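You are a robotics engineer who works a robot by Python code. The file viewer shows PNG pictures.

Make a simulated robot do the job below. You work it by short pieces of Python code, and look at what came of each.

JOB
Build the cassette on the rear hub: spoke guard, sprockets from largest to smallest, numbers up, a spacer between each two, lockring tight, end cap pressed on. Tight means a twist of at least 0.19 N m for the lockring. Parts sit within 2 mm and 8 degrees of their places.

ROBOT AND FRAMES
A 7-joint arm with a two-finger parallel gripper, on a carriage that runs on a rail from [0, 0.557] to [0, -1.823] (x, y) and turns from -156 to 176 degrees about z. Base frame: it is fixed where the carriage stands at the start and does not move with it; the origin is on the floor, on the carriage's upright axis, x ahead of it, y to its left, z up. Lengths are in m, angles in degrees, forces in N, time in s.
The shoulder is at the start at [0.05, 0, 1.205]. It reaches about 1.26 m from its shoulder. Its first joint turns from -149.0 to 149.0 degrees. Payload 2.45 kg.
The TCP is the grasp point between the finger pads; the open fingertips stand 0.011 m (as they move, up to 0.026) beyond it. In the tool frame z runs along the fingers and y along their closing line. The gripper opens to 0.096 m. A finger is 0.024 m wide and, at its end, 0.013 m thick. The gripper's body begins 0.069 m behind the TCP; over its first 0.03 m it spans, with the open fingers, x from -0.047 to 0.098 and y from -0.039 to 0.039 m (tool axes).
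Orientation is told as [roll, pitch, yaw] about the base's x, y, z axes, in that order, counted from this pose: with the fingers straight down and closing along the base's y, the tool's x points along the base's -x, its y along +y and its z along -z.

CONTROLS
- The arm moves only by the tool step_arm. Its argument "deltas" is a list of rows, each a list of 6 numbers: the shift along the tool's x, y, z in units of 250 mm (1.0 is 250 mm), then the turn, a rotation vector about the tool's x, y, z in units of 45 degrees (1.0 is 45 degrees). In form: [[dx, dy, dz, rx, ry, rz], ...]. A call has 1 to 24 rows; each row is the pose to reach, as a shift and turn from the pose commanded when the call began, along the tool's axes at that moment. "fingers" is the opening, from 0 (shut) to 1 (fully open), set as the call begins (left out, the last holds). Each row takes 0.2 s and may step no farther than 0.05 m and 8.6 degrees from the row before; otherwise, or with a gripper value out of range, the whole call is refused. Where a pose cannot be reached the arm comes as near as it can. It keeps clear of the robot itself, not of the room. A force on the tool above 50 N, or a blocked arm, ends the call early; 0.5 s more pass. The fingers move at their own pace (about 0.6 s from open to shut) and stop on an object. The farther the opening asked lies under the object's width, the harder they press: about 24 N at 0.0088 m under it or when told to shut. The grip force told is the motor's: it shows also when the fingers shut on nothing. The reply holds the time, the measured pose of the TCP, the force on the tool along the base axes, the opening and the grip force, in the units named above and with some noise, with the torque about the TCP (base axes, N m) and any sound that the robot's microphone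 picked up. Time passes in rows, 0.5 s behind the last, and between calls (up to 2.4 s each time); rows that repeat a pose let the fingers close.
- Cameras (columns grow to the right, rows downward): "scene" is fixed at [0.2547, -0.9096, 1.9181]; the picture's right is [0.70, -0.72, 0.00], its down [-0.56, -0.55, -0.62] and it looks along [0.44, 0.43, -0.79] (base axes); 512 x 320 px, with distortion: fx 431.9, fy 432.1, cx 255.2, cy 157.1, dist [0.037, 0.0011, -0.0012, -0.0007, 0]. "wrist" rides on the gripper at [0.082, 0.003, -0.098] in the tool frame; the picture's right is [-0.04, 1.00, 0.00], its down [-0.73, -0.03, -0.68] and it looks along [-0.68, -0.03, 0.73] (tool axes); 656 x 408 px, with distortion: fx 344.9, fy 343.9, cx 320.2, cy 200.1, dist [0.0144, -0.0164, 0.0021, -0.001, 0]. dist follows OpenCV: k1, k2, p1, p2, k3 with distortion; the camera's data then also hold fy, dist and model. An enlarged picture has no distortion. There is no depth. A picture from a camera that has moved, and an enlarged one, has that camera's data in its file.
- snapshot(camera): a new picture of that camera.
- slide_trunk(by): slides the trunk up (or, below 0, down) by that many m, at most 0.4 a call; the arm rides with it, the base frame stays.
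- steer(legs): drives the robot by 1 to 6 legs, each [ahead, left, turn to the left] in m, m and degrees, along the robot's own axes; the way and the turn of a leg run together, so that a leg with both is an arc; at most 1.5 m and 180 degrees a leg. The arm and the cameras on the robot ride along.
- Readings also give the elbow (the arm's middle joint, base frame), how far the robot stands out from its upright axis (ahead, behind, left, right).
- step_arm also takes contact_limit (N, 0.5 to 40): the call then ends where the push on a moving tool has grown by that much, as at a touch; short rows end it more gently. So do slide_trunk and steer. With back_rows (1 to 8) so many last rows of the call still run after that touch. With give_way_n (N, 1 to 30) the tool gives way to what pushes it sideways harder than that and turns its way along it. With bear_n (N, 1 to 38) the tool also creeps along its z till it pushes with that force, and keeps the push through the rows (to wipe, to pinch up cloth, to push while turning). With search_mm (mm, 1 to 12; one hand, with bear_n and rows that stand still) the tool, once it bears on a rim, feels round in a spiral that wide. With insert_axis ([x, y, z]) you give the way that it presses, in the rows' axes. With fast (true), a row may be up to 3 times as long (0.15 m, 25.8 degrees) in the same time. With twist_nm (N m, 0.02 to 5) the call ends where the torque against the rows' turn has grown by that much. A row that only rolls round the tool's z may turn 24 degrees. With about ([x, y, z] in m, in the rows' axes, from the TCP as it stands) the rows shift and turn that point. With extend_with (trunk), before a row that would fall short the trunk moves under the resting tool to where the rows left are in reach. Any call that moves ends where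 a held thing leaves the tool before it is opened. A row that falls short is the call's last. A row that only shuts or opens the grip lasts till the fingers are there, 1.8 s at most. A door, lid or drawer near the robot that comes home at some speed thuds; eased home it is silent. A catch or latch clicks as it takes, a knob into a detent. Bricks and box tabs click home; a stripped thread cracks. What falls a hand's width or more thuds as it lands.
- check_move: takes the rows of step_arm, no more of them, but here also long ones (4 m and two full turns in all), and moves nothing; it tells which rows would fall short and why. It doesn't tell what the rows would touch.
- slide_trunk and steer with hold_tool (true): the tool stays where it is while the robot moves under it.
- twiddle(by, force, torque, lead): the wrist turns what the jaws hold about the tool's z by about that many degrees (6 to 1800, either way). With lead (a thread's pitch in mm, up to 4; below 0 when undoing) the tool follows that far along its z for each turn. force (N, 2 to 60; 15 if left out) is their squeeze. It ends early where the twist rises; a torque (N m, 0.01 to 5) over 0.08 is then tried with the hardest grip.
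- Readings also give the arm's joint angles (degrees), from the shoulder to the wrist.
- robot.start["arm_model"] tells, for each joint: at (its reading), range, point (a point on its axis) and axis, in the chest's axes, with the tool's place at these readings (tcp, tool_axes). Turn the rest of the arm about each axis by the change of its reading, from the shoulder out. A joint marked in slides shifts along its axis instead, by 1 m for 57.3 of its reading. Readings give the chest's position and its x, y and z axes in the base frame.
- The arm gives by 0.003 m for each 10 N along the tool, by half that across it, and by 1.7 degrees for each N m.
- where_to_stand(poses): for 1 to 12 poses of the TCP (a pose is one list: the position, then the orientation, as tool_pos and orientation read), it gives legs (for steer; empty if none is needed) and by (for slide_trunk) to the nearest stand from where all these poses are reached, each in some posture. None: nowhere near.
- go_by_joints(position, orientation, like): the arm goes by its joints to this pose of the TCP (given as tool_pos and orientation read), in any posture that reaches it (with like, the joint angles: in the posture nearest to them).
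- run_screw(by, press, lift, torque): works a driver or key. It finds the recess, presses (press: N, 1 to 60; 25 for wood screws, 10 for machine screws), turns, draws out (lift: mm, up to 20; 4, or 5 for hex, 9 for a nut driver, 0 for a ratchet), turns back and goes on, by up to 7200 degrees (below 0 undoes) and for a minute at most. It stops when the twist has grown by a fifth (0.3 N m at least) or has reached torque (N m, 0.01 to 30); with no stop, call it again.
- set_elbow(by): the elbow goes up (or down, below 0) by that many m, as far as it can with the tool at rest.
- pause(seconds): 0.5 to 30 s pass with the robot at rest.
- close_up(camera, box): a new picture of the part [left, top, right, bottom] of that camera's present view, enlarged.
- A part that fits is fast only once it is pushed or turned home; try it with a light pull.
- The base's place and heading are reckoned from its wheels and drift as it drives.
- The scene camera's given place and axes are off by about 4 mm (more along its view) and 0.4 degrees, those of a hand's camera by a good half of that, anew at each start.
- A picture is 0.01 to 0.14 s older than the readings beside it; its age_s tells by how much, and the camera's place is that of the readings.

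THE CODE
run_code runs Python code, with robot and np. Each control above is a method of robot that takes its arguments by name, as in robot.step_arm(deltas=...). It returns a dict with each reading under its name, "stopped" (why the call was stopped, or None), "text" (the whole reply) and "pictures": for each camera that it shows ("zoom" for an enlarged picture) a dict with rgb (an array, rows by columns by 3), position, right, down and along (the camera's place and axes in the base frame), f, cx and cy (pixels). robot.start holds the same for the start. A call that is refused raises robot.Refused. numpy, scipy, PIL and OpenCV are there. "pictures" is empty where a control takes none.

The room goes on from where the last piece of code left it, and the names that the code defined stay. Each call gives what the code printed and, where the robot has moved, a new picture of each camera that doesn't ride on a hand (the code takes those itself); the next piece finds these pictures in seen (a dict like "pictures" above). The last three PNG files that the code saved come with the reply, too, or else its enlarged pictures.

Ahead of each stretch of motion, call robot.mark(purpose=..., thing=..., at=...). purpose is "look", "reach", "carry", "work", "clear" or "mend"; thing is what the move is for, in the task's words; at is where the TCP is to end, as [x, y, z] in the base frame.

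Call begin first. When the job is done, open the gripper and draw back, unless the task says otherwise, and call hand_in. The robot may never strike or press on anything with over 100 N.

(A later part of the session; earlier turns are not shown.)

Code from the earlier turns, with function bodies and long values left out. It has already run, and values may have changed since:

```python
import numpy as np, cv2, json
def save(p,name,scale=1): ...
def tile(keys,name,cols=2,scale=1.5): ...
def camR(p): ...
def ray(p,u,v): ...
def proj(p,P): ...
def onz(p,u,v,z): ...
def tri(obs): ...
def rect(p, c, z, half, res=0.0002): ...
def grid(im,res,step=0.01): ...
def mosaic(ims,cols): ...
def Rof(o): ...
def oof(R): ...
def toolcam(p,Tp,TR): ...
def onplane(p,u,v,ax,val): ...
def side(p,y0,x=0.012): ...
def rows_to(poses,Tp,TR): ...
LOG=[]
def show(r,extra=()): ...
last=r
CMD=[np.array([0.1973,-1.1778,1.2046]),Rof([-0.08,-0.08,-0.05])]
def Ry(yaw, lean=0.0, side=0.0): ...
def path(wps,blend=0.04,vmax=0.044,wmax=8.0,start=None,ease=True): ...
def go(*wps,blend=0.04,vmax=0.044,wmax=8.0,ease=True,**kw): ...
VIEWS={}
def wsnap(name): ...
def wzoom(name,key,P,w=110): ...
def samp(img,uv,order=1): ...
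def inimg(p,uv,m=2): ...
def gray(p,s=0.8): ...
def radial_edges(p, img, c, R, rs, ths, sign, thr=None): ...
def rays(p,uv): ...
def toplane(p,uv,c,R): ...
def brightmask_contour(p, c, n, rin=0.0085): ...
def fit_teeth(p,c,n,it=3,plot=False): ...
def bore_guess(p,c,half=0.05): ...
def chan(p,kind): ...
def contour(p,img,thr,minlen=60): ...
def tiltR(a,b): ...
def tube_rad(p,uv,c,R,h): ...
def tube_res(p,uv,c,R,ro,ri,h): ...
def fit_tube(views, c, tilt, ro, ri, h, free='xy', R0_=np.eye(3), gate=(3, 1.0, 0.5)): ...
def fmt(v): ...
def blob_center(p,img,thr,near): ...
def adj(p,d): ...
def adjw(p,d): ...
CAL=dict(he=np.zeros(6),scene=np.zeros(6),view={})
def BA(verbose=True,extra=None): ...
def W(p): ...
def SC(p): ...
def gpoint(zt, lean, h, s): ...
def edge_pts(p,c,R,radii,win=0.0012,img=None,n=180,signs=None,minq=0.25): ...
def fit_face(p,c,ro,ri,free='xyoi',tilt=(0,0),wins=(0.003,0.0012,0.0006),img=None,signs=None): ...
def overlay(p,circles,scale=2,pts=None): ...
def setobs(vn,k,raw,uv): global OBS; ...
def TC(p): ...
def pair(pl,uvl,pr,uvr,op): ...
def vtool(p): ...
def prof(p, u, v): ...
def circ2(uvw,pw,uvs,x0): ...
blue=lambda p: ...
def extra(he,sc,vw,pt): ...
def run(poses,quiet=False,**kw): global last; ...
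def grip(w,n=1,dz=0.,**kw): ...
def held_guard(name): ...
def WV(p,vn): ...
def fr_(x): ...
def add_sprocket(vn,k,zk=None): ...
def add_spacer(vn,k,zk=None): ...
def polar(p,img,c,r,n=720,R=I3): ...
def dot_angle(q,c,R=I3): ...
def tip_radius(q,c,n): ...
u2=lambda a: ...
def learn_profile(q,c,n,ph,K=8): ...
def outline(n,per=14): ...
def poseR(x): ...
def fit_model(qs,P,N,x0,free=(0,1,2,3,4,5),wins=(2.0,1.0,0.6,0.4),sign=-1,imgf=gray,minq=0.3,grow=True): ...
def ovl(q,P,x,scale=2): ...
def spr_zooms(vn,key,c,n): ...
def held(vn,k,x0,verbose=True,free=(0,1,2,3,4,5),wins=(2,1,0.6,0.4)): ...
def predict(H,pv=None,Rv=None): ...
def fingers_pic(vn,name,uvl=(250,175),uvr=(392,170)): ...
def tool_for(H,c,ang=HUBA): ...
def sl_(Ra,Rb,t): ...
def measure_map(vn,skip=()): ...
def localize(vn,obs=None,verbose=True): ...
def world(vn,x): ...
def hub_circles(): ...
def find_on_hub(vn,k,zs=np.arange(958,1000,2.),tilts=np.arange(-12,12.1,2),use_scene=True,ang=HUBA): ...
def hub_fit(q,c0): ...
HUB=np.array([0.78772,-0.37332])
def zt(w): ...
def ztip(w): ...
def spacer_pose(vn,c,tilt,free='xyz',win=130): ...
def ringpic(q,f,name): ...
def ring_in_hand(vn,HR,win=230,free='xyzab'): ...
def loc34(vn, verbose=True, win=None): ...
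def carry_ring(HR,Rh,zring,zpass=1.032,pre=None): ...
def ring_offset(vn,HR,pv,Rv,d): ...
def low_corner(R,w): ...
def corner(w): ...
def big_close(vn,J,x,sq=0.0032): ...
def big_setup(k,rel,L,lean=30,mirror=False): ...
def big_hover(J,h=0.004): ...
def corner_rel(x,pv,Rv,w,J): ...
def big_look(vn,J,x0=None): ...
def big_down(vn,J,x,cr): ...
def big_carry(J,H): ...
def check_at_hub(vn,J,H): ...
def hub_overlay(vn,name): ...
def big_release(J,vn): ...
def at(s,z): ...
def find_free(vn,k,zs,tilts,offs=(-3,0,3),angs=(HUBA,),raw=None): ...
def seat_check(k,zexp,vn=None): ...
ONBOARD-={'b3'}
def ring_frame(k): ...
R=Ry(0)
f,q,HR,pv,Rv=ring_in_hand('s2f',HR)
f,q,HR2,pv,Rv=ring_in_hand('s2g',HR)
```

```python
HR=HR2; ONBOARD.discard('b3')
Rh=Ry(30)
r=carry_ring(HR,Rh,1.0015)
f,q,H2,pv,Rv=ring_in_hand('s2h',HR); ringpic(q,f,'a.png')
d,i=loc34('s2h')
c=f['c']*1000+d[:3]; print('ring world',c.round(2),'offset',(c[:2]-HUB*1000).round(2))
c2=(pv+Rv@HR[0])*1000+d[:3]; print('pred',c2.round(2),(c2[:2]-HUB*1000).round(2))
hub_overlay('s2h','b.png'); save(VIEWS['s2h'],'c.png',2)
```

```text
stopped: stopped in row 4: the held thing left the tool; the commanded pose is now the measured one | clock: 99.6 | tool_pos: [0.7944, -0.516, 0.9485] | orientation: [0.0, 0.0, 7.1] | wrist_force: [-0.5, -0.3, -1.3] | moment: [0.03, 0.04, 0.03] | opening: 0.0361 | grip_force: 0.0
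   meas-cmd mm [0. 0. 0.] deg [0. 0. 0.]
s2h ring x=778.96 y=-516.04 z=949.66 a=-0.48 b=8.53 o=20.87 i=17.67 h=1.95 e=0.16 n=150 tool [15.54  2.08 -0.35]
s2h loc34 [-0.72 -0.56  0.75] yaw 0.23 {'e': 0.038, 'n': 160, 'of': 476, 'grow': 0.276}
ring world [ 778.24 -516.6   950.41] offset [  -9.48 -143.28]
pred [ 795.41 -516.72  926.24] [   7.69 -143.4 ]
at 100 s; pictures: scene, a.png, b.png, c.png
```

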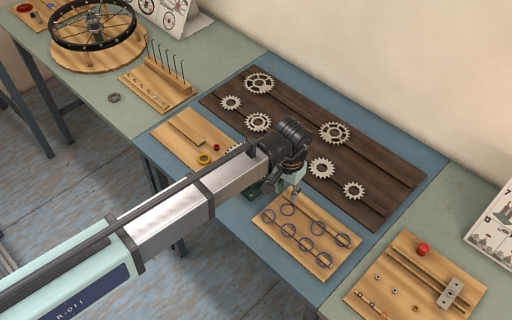

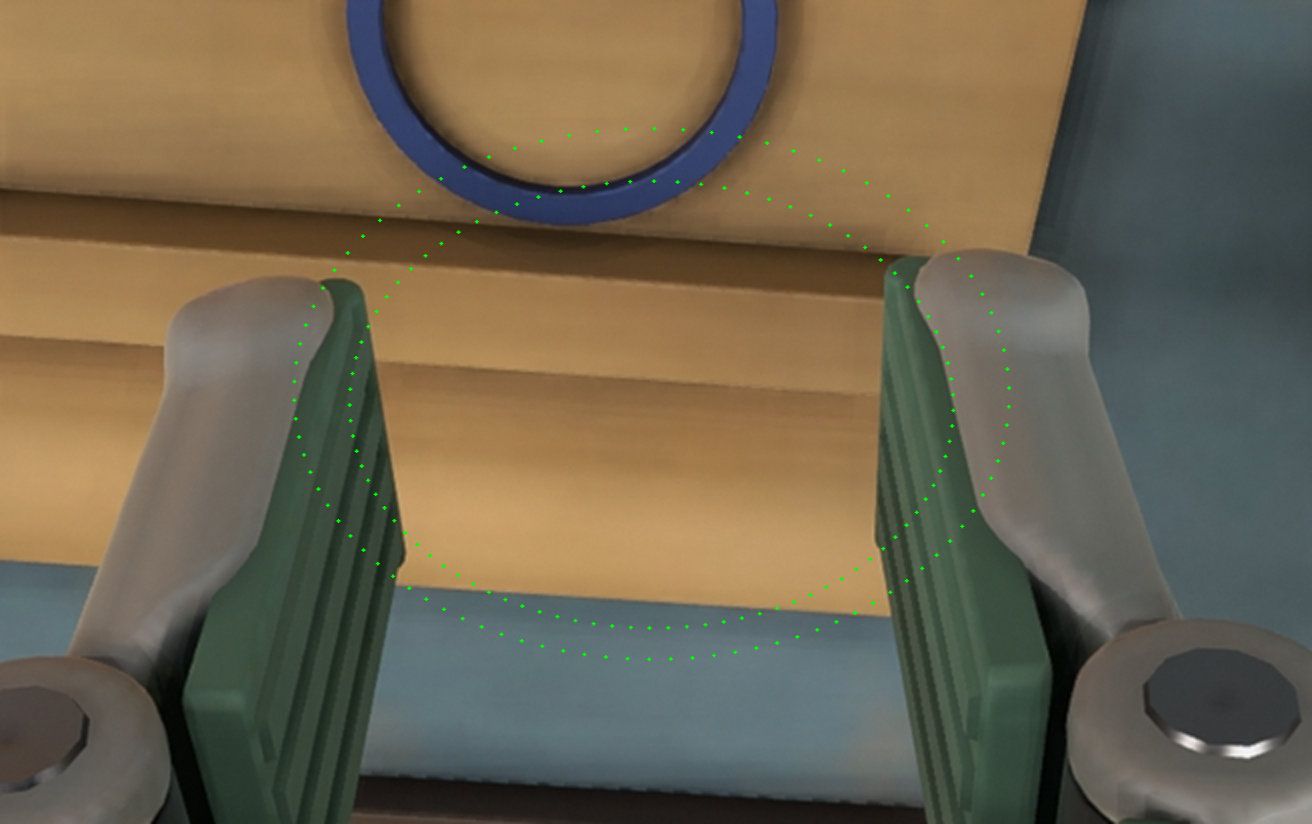

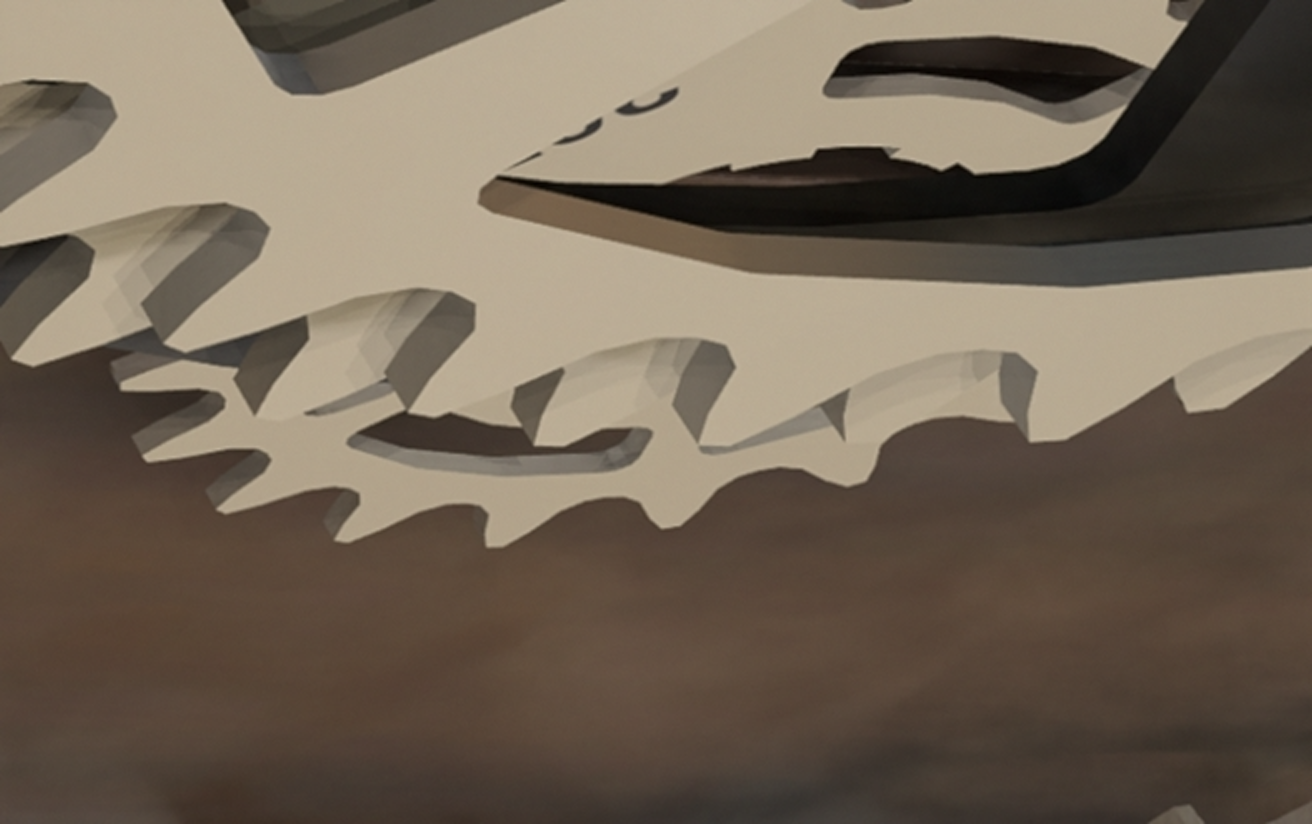

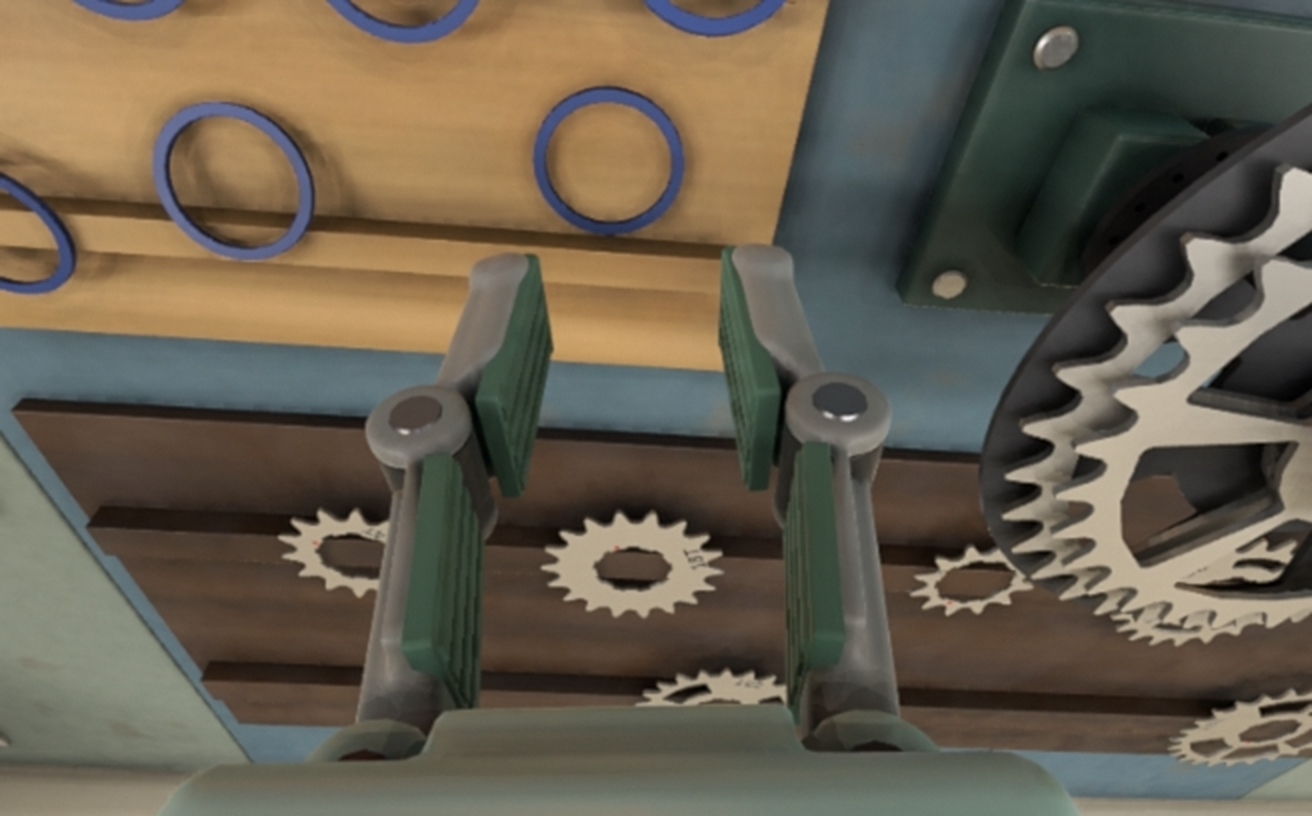

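```python
CAL['view'].pop('s2h',None)
g=onz(W(VIEWS['s2h']),304,80,0.8606)
f,q,uv=spacer_pose('s2h',g,(0,0),'xy',130); f,q,uv=spacer_pose('s2h',f['c'],(0,0),'xyz',130); print(fmt(f))
cring=f['c'].copy(); cring[2]=0.8606
R=Ry(0)
tgt=np.r_[cring[0]-0.001,cring[1],0.8606+ztip(0.047)+0.005]
robot.mark(purpose='mend',thing='spacer',at=[*tgt[:2],0.8835])
r=go((tgt+[0,0,0.02],R),(tgt,R),blend=0.015,fingers=0.047/0.096)
p=wsnap('s2i'); pv,Rv=vtool(p)
f,q,uv=spacer_pose('s2i',cring,(0,0),'xyz',170); t=Rv.T@(f['c']-pv)*1000; print(fmt(f),'tool',t.round(2),'tip',ztip(last['opening'])*1000,(pv-CMD[0])*1000); ringpic(q,f,'a.png')
```

```text
x=794.62 y=-523.67 z=860.40 a=0.00 b=0.00 o=20.87 i=17.67 h=1.95 e=0.05 n=1462
stopped: None | clock: 100.8 | tool_pos: [0.7915, -0.5257, 0.8907] | orientation: [-0.1, -0.1, -0.4] | wrist_force: [0.0, 0.3, -0.3] | moment: [0.0, 0.01, 0.0] | opening: 0.0468 | grip_force: 0.2
   meas-cmd mm [-2.1 -2.   0.4] deg [-0.1 -0.1 -0.4]
x=793.80 y=-524.02 z=861.49 a=0.00 b=0.00 o=20.87 i=17.67 h=1.95 e=0.04 n=1348 tool [-1.51  0.59 29.69] tip 24.693240712849498 [-1.3672 -0.871   0.9104]
at 101 s; pictures: scene, a.png
```

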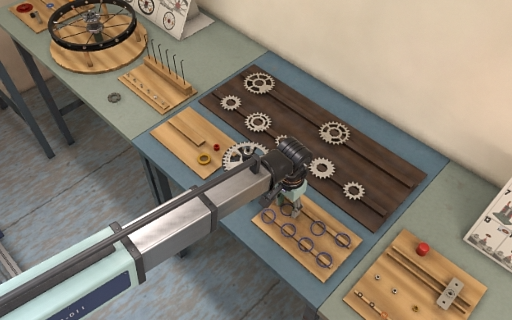

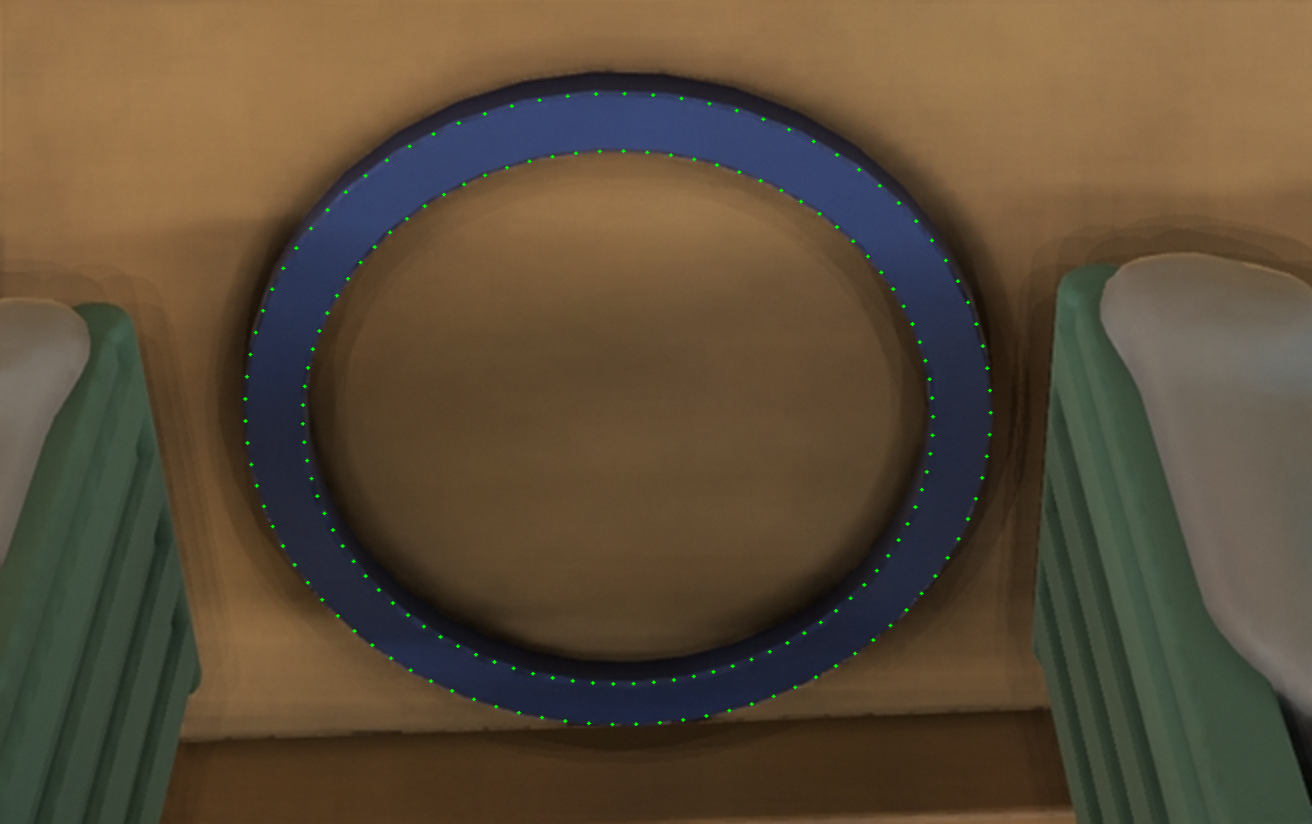

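```python
c0=CMD[0].copy()
r=go((c0+[0.0005,0.0003,-0.006],R),(c0+[0.0005,0.0003,-0.011],R),blend=0.001,vmax=0.002,ease=False,contact_limit=4)
p=wsnap('s2j'); pv,Rv=vtool(p)
f,q,uv=spacer_pose('s2j',f['c'],(0,0),'xyz',230); t=Rv.T@(f['c']-pv)*1000; print(fmt(f),'tool',t.round(2),'tip',ztip(last['opening'])*1000,(pv-CMD[0])*1000,CMD[0])
if t[2]<22.4:
    r=grip(0.0380)
    HR=(np.array([t[0]/1000,0,0.0232]),Rv.T@np.array([0,0,1.]))
    f,q,HR,pv,Rv=ring_in_hand('s2k',HR)
ringpic(q,f,'a.png')
```

```text
stopped: stopped in row 6: the force on the tool changed by as much as was asked; the commanded pose now lies on the row's line, as far along as the tool got | clock: 102.8 | tool_pos: [0.7921, -0.5254, 0.8834] | orientation: [-0.1, -0.1, -0.2] | wrist_force: [0.0, -0.5, 0.4] | moment: [0.02, -0.01, -0.01] | opening: 0.0473 | grip_force: 0.0
   meas-cmd mm [-2. -2.  0.] deg [-0.1 -0.1 -0.2]
x=794.73 y=-524.22 z=861.16 a=0.00 b=0.00 o=20.87 i=17.67 h=1.95 e=0.06 n=1002 tool [-2.33 -0.12 21.72] tip 24.616475253349233 [-1.7482 -0.721  -0.5165] [ 0.7941 -0.5234  0.8834]
stopped: None | clock: 103.6 | tool_pos: [0.7928, -0.524, 0.8835] | orientation: [-0.1, -0.2, -0.2] | wrist_force: [0.8, 0.2, 2.4] | moment: [-0.03, -0.01, -0.01] | opening: 0.0389 | grip_force: 2.2
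   meas-cmd mm [-1.3 -0.6  0.1] deg [-0.1 -0.2 -0.2]
   TEXT ['mean force: [-0.05, 0.6, 1.8]']
s2k ring x=793.85 y=-524.79 z=860.35 a=0.48 b=-0.58 o=20.87 i=17.67 h=1.95 e=0.06 n=912 tool [-2.45 -0.07 23.46]
at 104 s; pictures: scene, a.png
```

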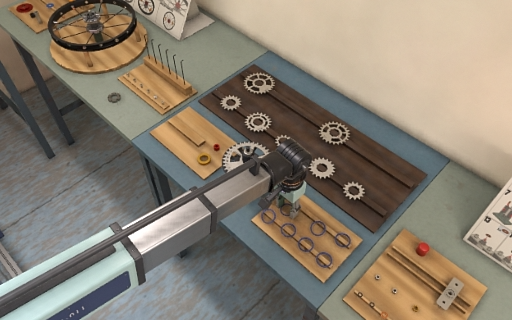

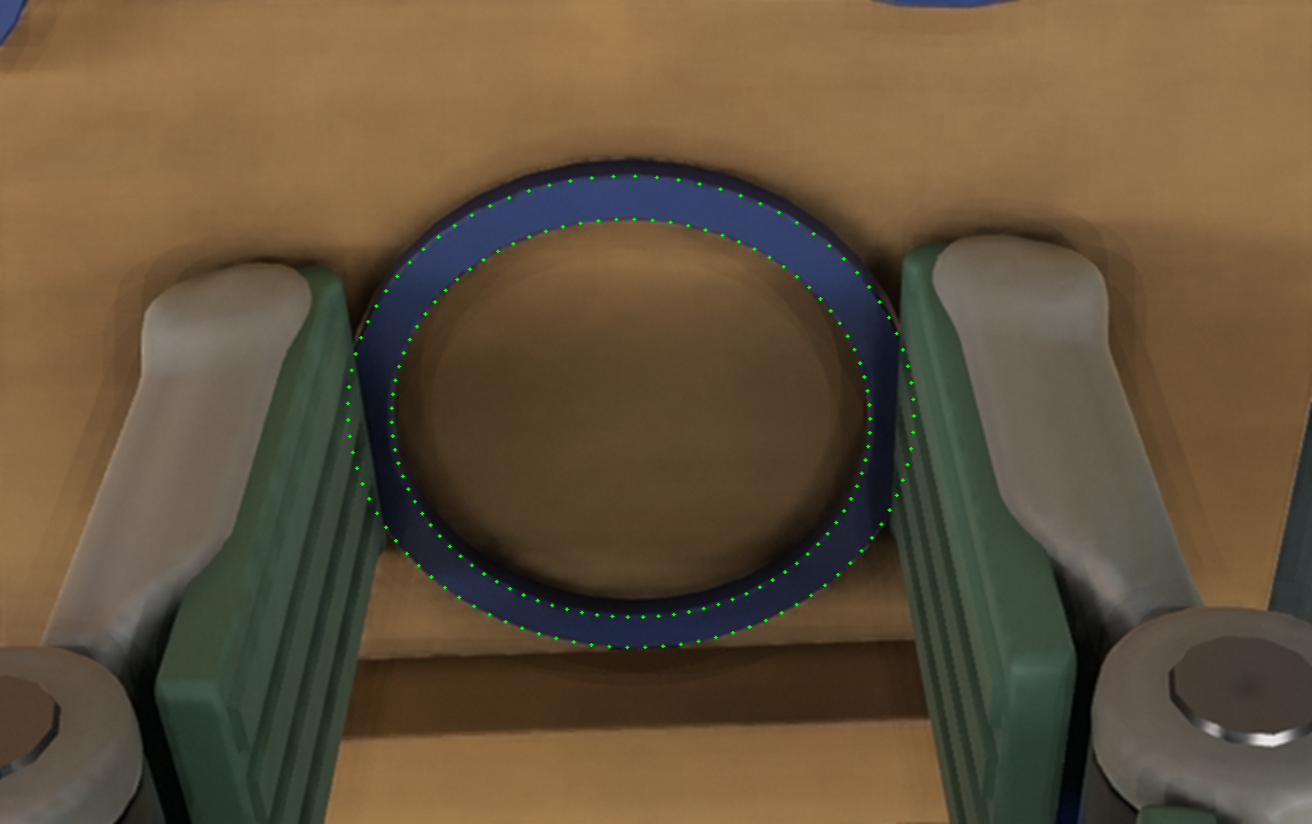

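```python
c0=CMD[0].copy()
robot.mark(purpose='mend',thing='spacer',at=(c0+[0.0275,0,0.012]).tolist())
rows=[(-3,0,6),(-3,0,14.5),(3,0,15.5),(18,0,15.5),(27.5,0,14.5),(27.5,0,12.2)]
r=run([(c0+np.array(x)/1000,R) for x in rows])
if not r['stopped']: r=grip(0.051)
p=wsnap('s2l'); pv,Rv=vtool(p); save(p,'b.png',2)
f,q,uv=spacer_pose('s2l',pv+Rv@np.array([-0.0025,0,0.0245]),(0,0),'xyzab',230); t=Rv.T@(f['c']-pv)*1000; print(fmt(f),'tool',t.round(2),'tip',ztip(last['opening'])*1000,(pv-CMD[0])*1000,CMD[0]); ringpic(q,f,'a.png')
```

```text
stopped: None | clock: 105.3 | tool_pos: [0.8204, -0.5253, 0.8945] | orientation: [-0.1, -0.1, -0.2] | wrist_force: [0.1, 0.3, 0.3] | moment: [0.01, 0.01, 0.01] | opening: 0.0389 | grip_force: 1.3
   meas-cmd mm [-1.2 -1.9 -1.1] deg [-0.1 -0.1 -0.2]
stopped: None | clock: 105.9 | tool_pos: [0.8204, -0.5254, 0.8945] | orientation: [-0.1, -0.1, -0.2] | wrist_force: [-0.4, 0.2, 0.0] | moment: [0.01, 0.0, -0.01] | opening: 0.0509 | grip_force: 0.2
   meas-cmd mm [-1.2 -2.  -1.1] deg [-0.1 -0.1 -0.2]
   TEXT ['mean force: [-0.43, 0.36, 0.21]']
x=822.06 y=-524.85 z=870.70 a=0.21 b=0.20 o=20.87 i=17.67 h=1.95 e=0.06 n=931 tool [-2.08 -0.09 24.33] tip 24.0269453727586 [-1.6265 -1.3787 -0.5636] [ 0.8216 -0.5234  0.8956]
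at 106 s; pictures: scene, b.png, a.png
```

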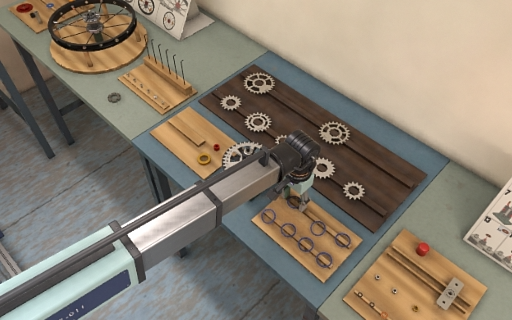

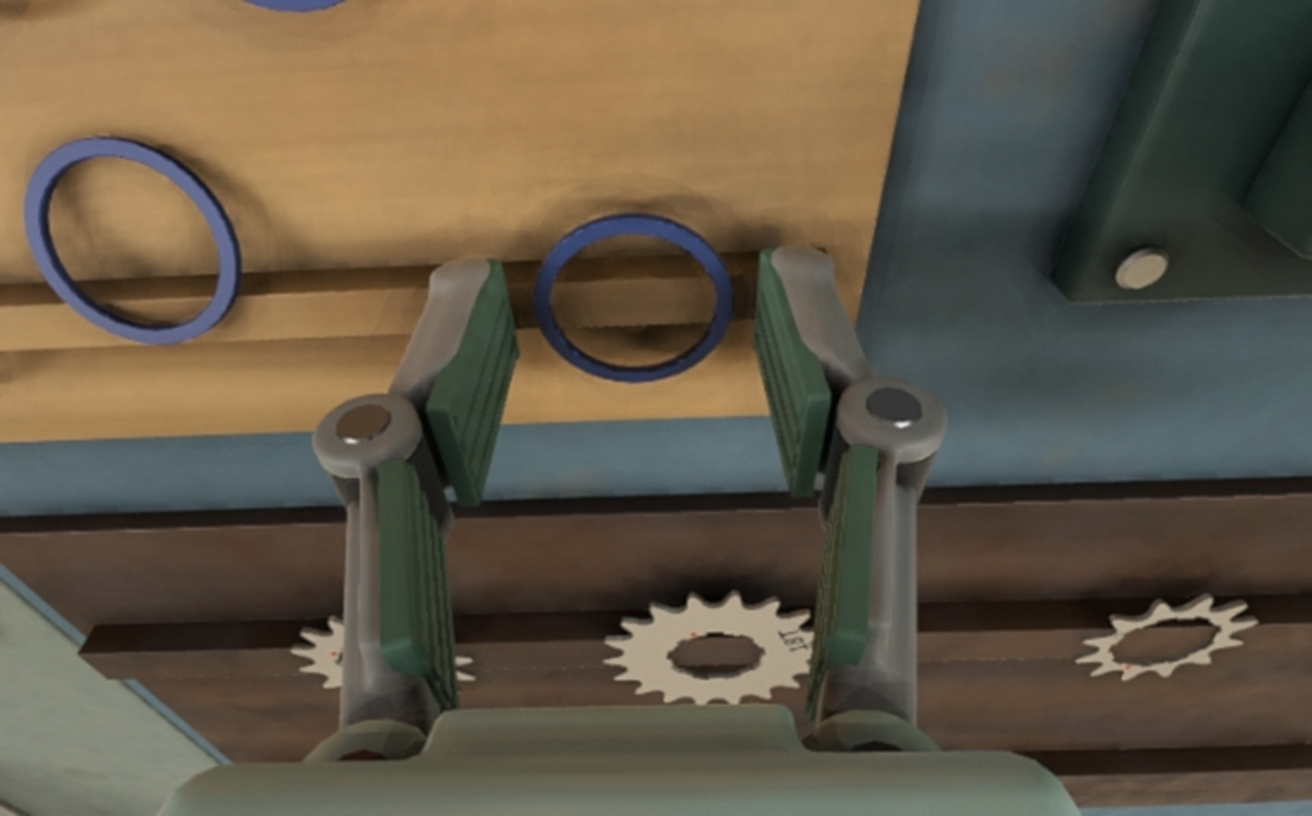

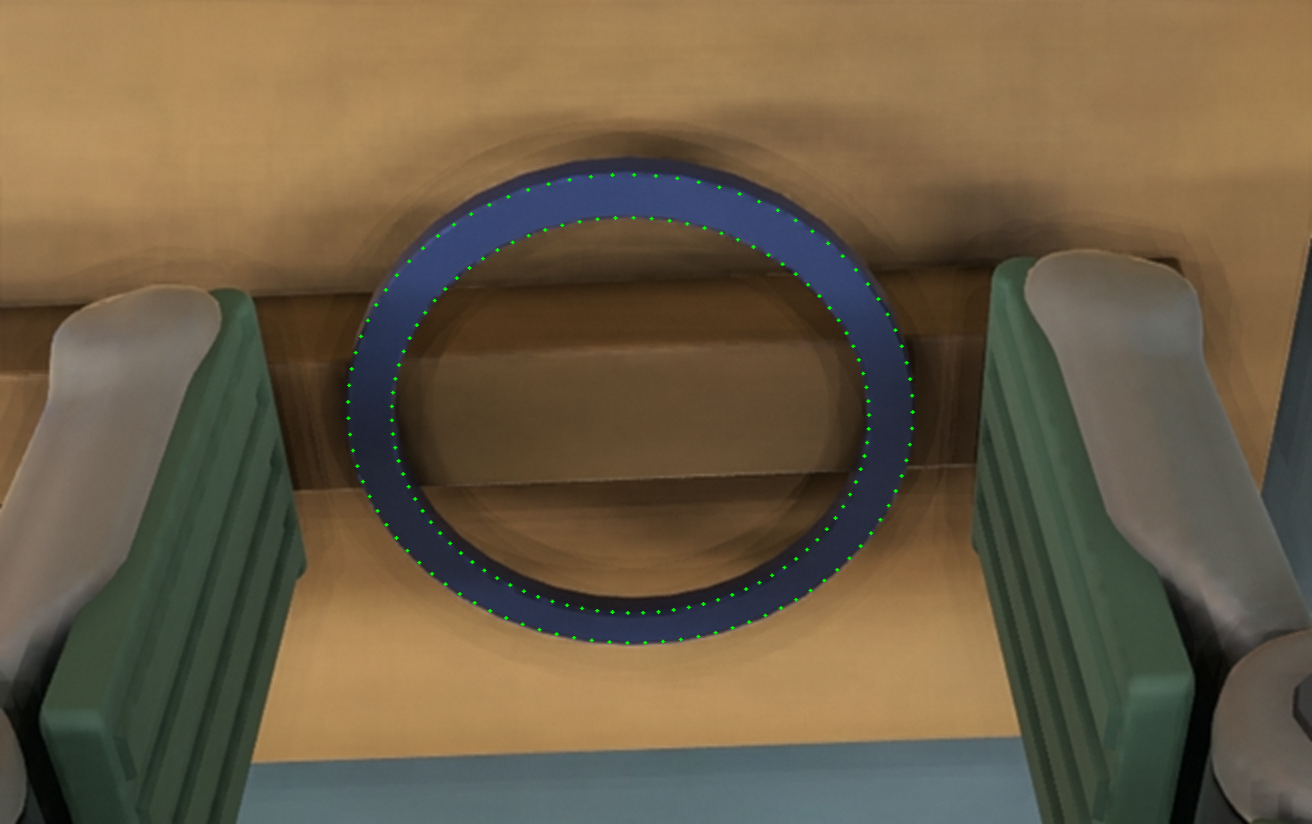

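```python
c0=CMD[0].copy(); sh=f['c']-pv; R=Ry(65)
tgt=np.r_[c0[:2]+sh[:2]+[-0.0004,-0.0003],c0[2]-0.0048]
robot.mark(purpose='reach',thing='spacer',at=tgt.tolist())
r=go((np.r_[tgt[:2],c0[2]+0.001],Ry(25)),(np.r_[tgt[:2],c0[2]+0.001],Ry(57)),(tgt,R),blend=0.001)
p=wsnap('s2m'); pv,Rv=vtool(p)
f,q,uv=spacer_pose('s2m',f['c'],(0,0),'xyzab',230); t=Rv.T@(f['c']-pv)*1000; print(fmt(f),'tool',t.round(2),'tip',ztip(last['opening'])*1000,(pv-CMD[0])*1000,CMD[0])
if 18<t[2]<20.5 and abs(t[1])<2.0 and abs(t[0])<4:
    r=grip(0.0365)
    f,q,HR,pv,Rv=ring_in_hand('s2n',(np.array([t[0],0,t[2]])/1000,Rv.T@np.array([0,0,1.])))
ringpic(q,f,'a.png')
```

```text
stopped: None | clock: 108.4 | tool_pos: [0.8221, -0.5253, 0.8888] | orientation: [0.0, -0.1, 64.5] | wrist_force: [0.4, -0.8, -0.6] | moment: [0.0, 0.03, -0.03] | opening: 0.0509 | grip_force: 0.0
   meas-cmd mm [-1.2 -1.5 -2. ] deg [ 0.09 -0.04 -0.5 ]
x=821.91 y=-524.73 z=870.74 a=0.06 b=-0.06 o=20.87 i=17.67 h=1.95 e=0.05 n=1052 tool [-0.07 -0.52 18.57] tip 24.0269453727586 [-1.866  -0.8009 -1.4916] [ 0.8233 -0.5238  0.8908]
stopped: None | clock: 109.2 | tool_pos: [0.8216, -0.5248, 0.8888] | orientation: [0.0, -0.1, 64.5] | wrist_force: [0.5, 0.4, 0.1] | moment: [-0.03, -0.01, 0.01] | opening: 0.0421 | grip_force: 11.4
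   meas-cmd mm [-1.7 -1.  -2. ] deg [ 0.09 -0.04 -0.5 ]
   TEXT ['mean force: [-0.2, 0.2, 0.2]']
s2n ring x=820.85 y=-524.43 z=871.05 a=-0.04 b=0.76 o=20.87 i=17.67 h=1.95 e=0.07 n=1053 tool [ 0.39 -0.02 18.25]
at 109 s; pictures: scene, a.png
```

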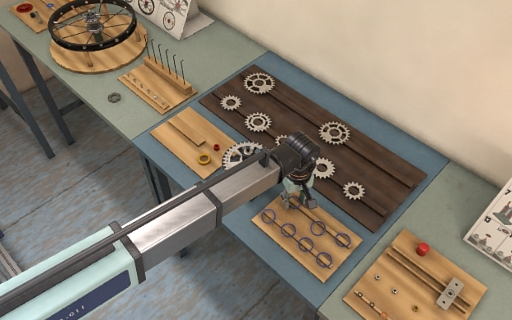

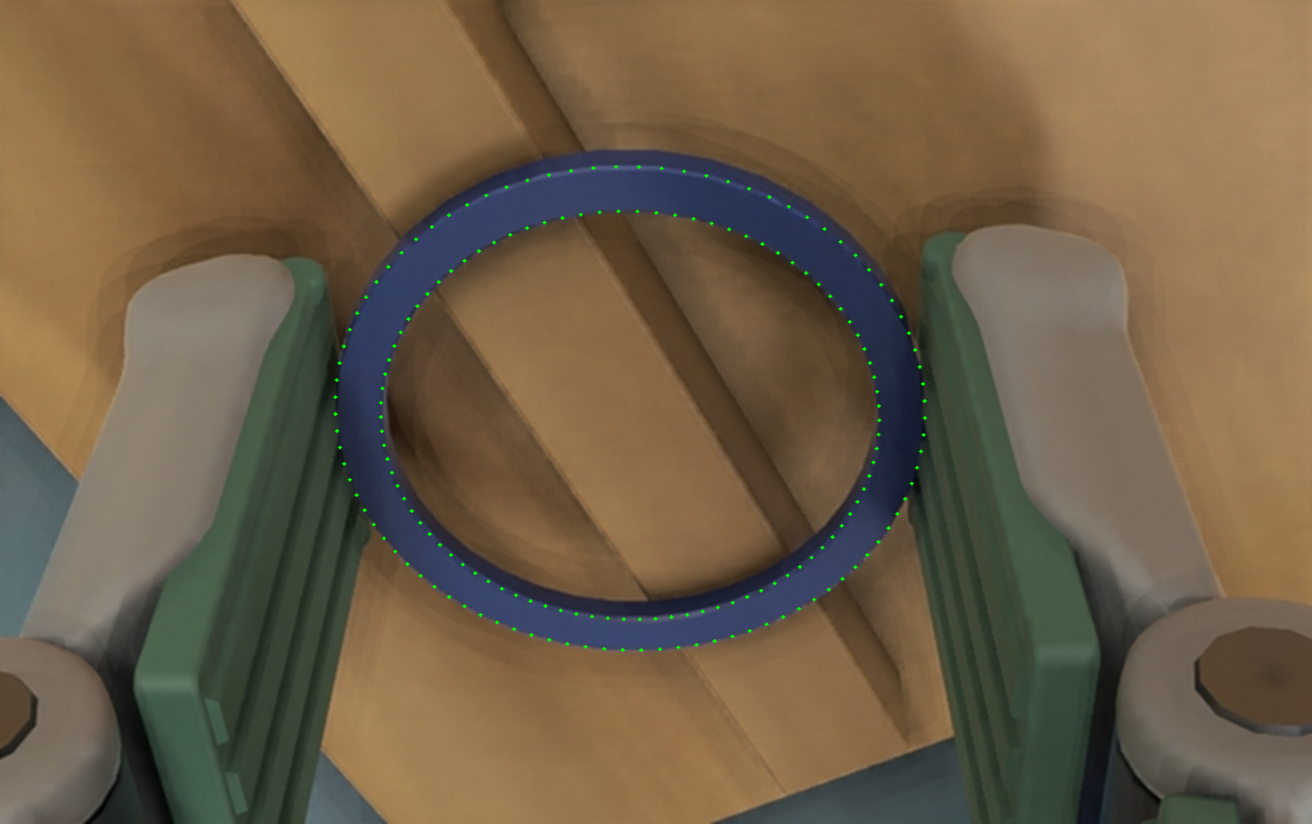

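```python
Rh=Ry(90)
r=carry_ring(HR,Rh,1.0015)
def at_hub_ring(vn,HR):
    f,q,H2,pv,Rv=ring_in_hand(vn,HR); ringpic(q,f,'a.png')
    d,i=loc34(vn)
    c=f['c']*1000+d[:3]; print('ring world',c.round(2),'offset',(c[:2]-HUB*1000).round(2))
    c2=(pv+Rv@HR[0])*1000+d[:3]; print('pred',c2.round(2),(c2[:2]-HUB*1000).round(2))
    return c,c2,pv+d[:3]/1000,Rv
if not r['stopped']:
    c,c2,pw,Rv=at_hub_ring('s2o',HR)
    hub_overlay('s2o','b.png'); save(VIEWS['s2o'],'c.png',2)
```

```text
stopped: None | clock: 111.5 | tool_pos: [0.7872, -0.3725, 1.0177] | orientation: [0.0, -0.1, 89.6] | wrist_force: [0.5, -0.6, 0.4] | moment: [0.02, 0.01, 0.02] | opening: 0.0421 | grip_force: 12.2
   meas-cmd mm [-0.5  0.4 -2.1] deg [ 0.1 -0.  -0.4]
s2o ring x=787.56 y=-373.82 z=998.20 a=-1.52 b=1.23 o=20.87 i=17.67 h=1.95 e=0.09 n=854 tool [ 0.54 -0.07 17.6 ]
s2o loc34 [-0.28  0.42  1.44] yaw 0.03 {'e': 0.052, 'n': 274, 'of': 476, 'grow': 0.21}
ring world [ 787.27 -373.4   999.64] offset [-0.45 -0.08]
pred [ 787.22 -373.26  998.99] [-0.5   0.06]
at 112 s; pictures: scene, a.png, b.png, c.png
```

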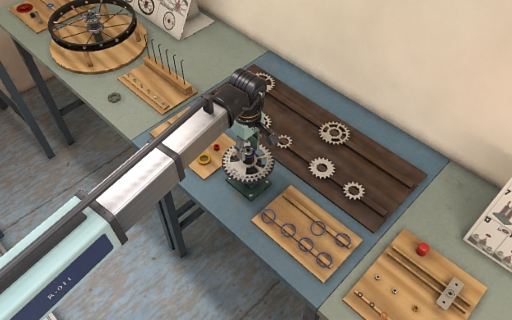

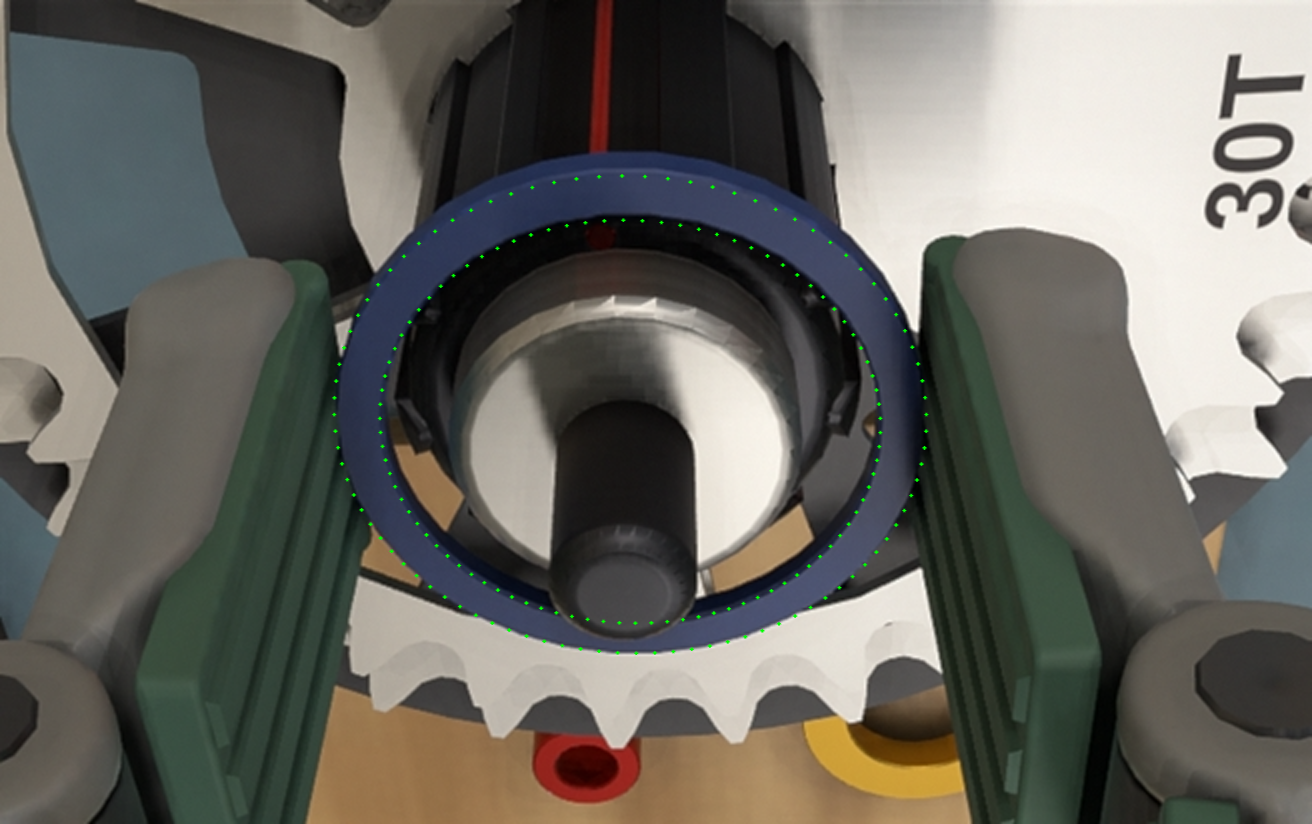

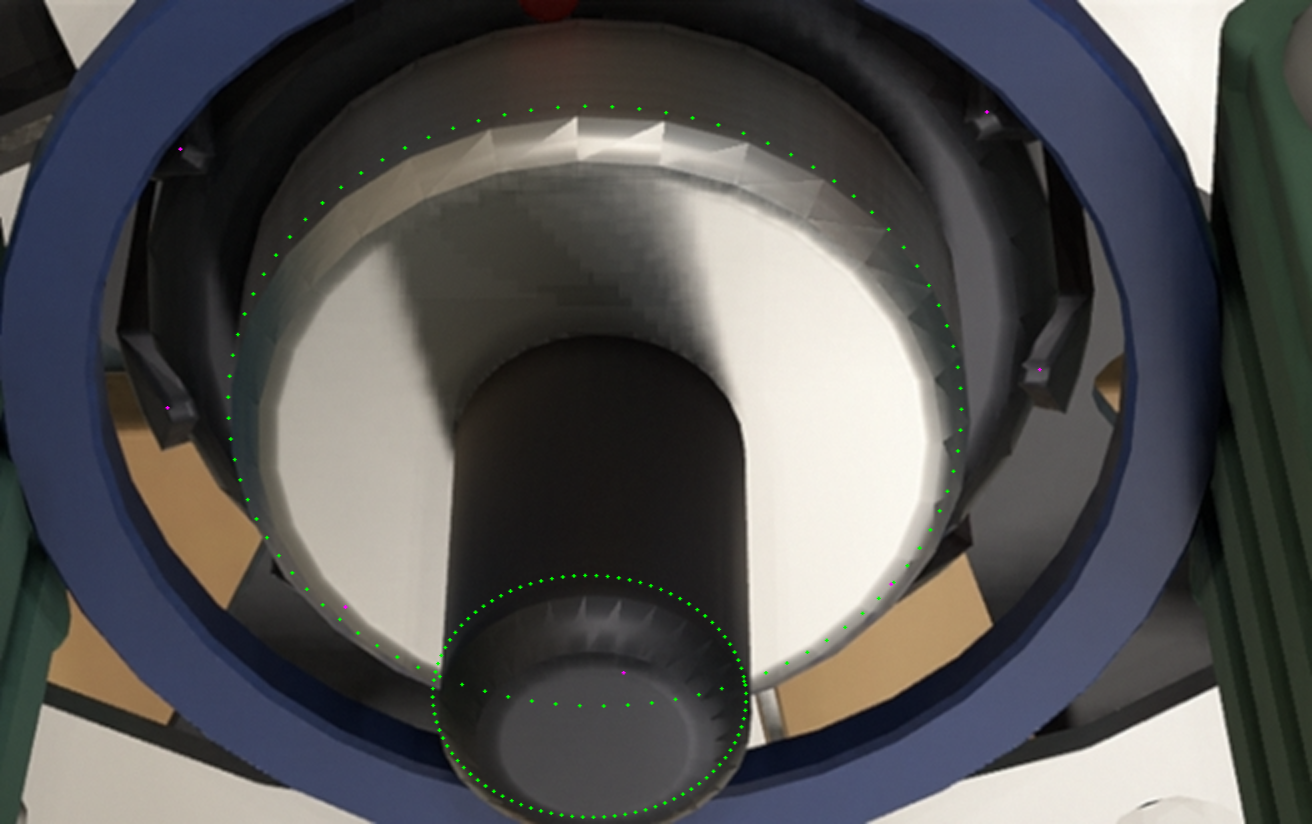

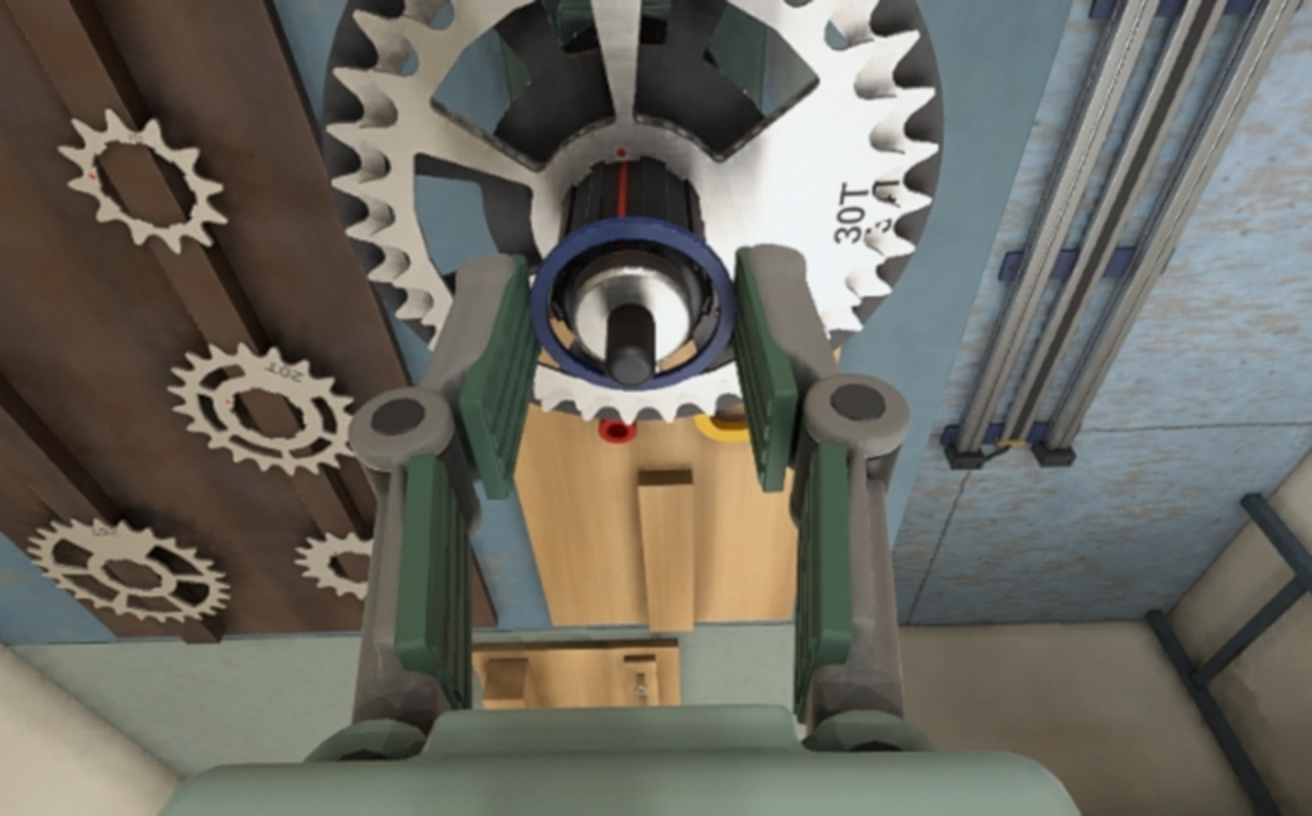

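```python
ZTOP=0.96167
def ring_down(off,pw,Rv,margin=0.0012,w=0.050):
    c0=CMD[0].copy(); R=CMD[1].copy(); dz=ZTOP+margin-(pw[2]+low_corner(Rv,last['opening'])); sh=np.r_[-np.array(off)/1000,0]
    robot.mark(purpose='carry',thing='spacer',at=(c0+sh+[0,0,dz]).tolist())
    r=run([(c0+sh+[0,0,-0.0015],R)]+path([(c0+sh+[0,0,dz],R)],vmax=0.005,start=(c0+sh+[0,0,-0.0015],R),ease=False),contact_limit=7)
    return r
r=ring_down([-0.3,0.0],pw,Rv)
p=wsnap('s2p'); save(p,'a.png',2)
```

```text
stopped: None | clock: 113.4 | tool_pos: [0.788, -0.3731, 0.9889] | orientation: [0.0, -0.1, 89.6] | wrist_force: [-0.7, -1.1, 0.9] | moment: [-0.01, 0.0, 0.05] | opening: 0.0421 | grip_force: 11.7
   meas-cmd mm [-0.  -0.2 -1.9] deg [ 0.1 -0.  -0.4]
at 113 s; pictures: scene, a.png
```

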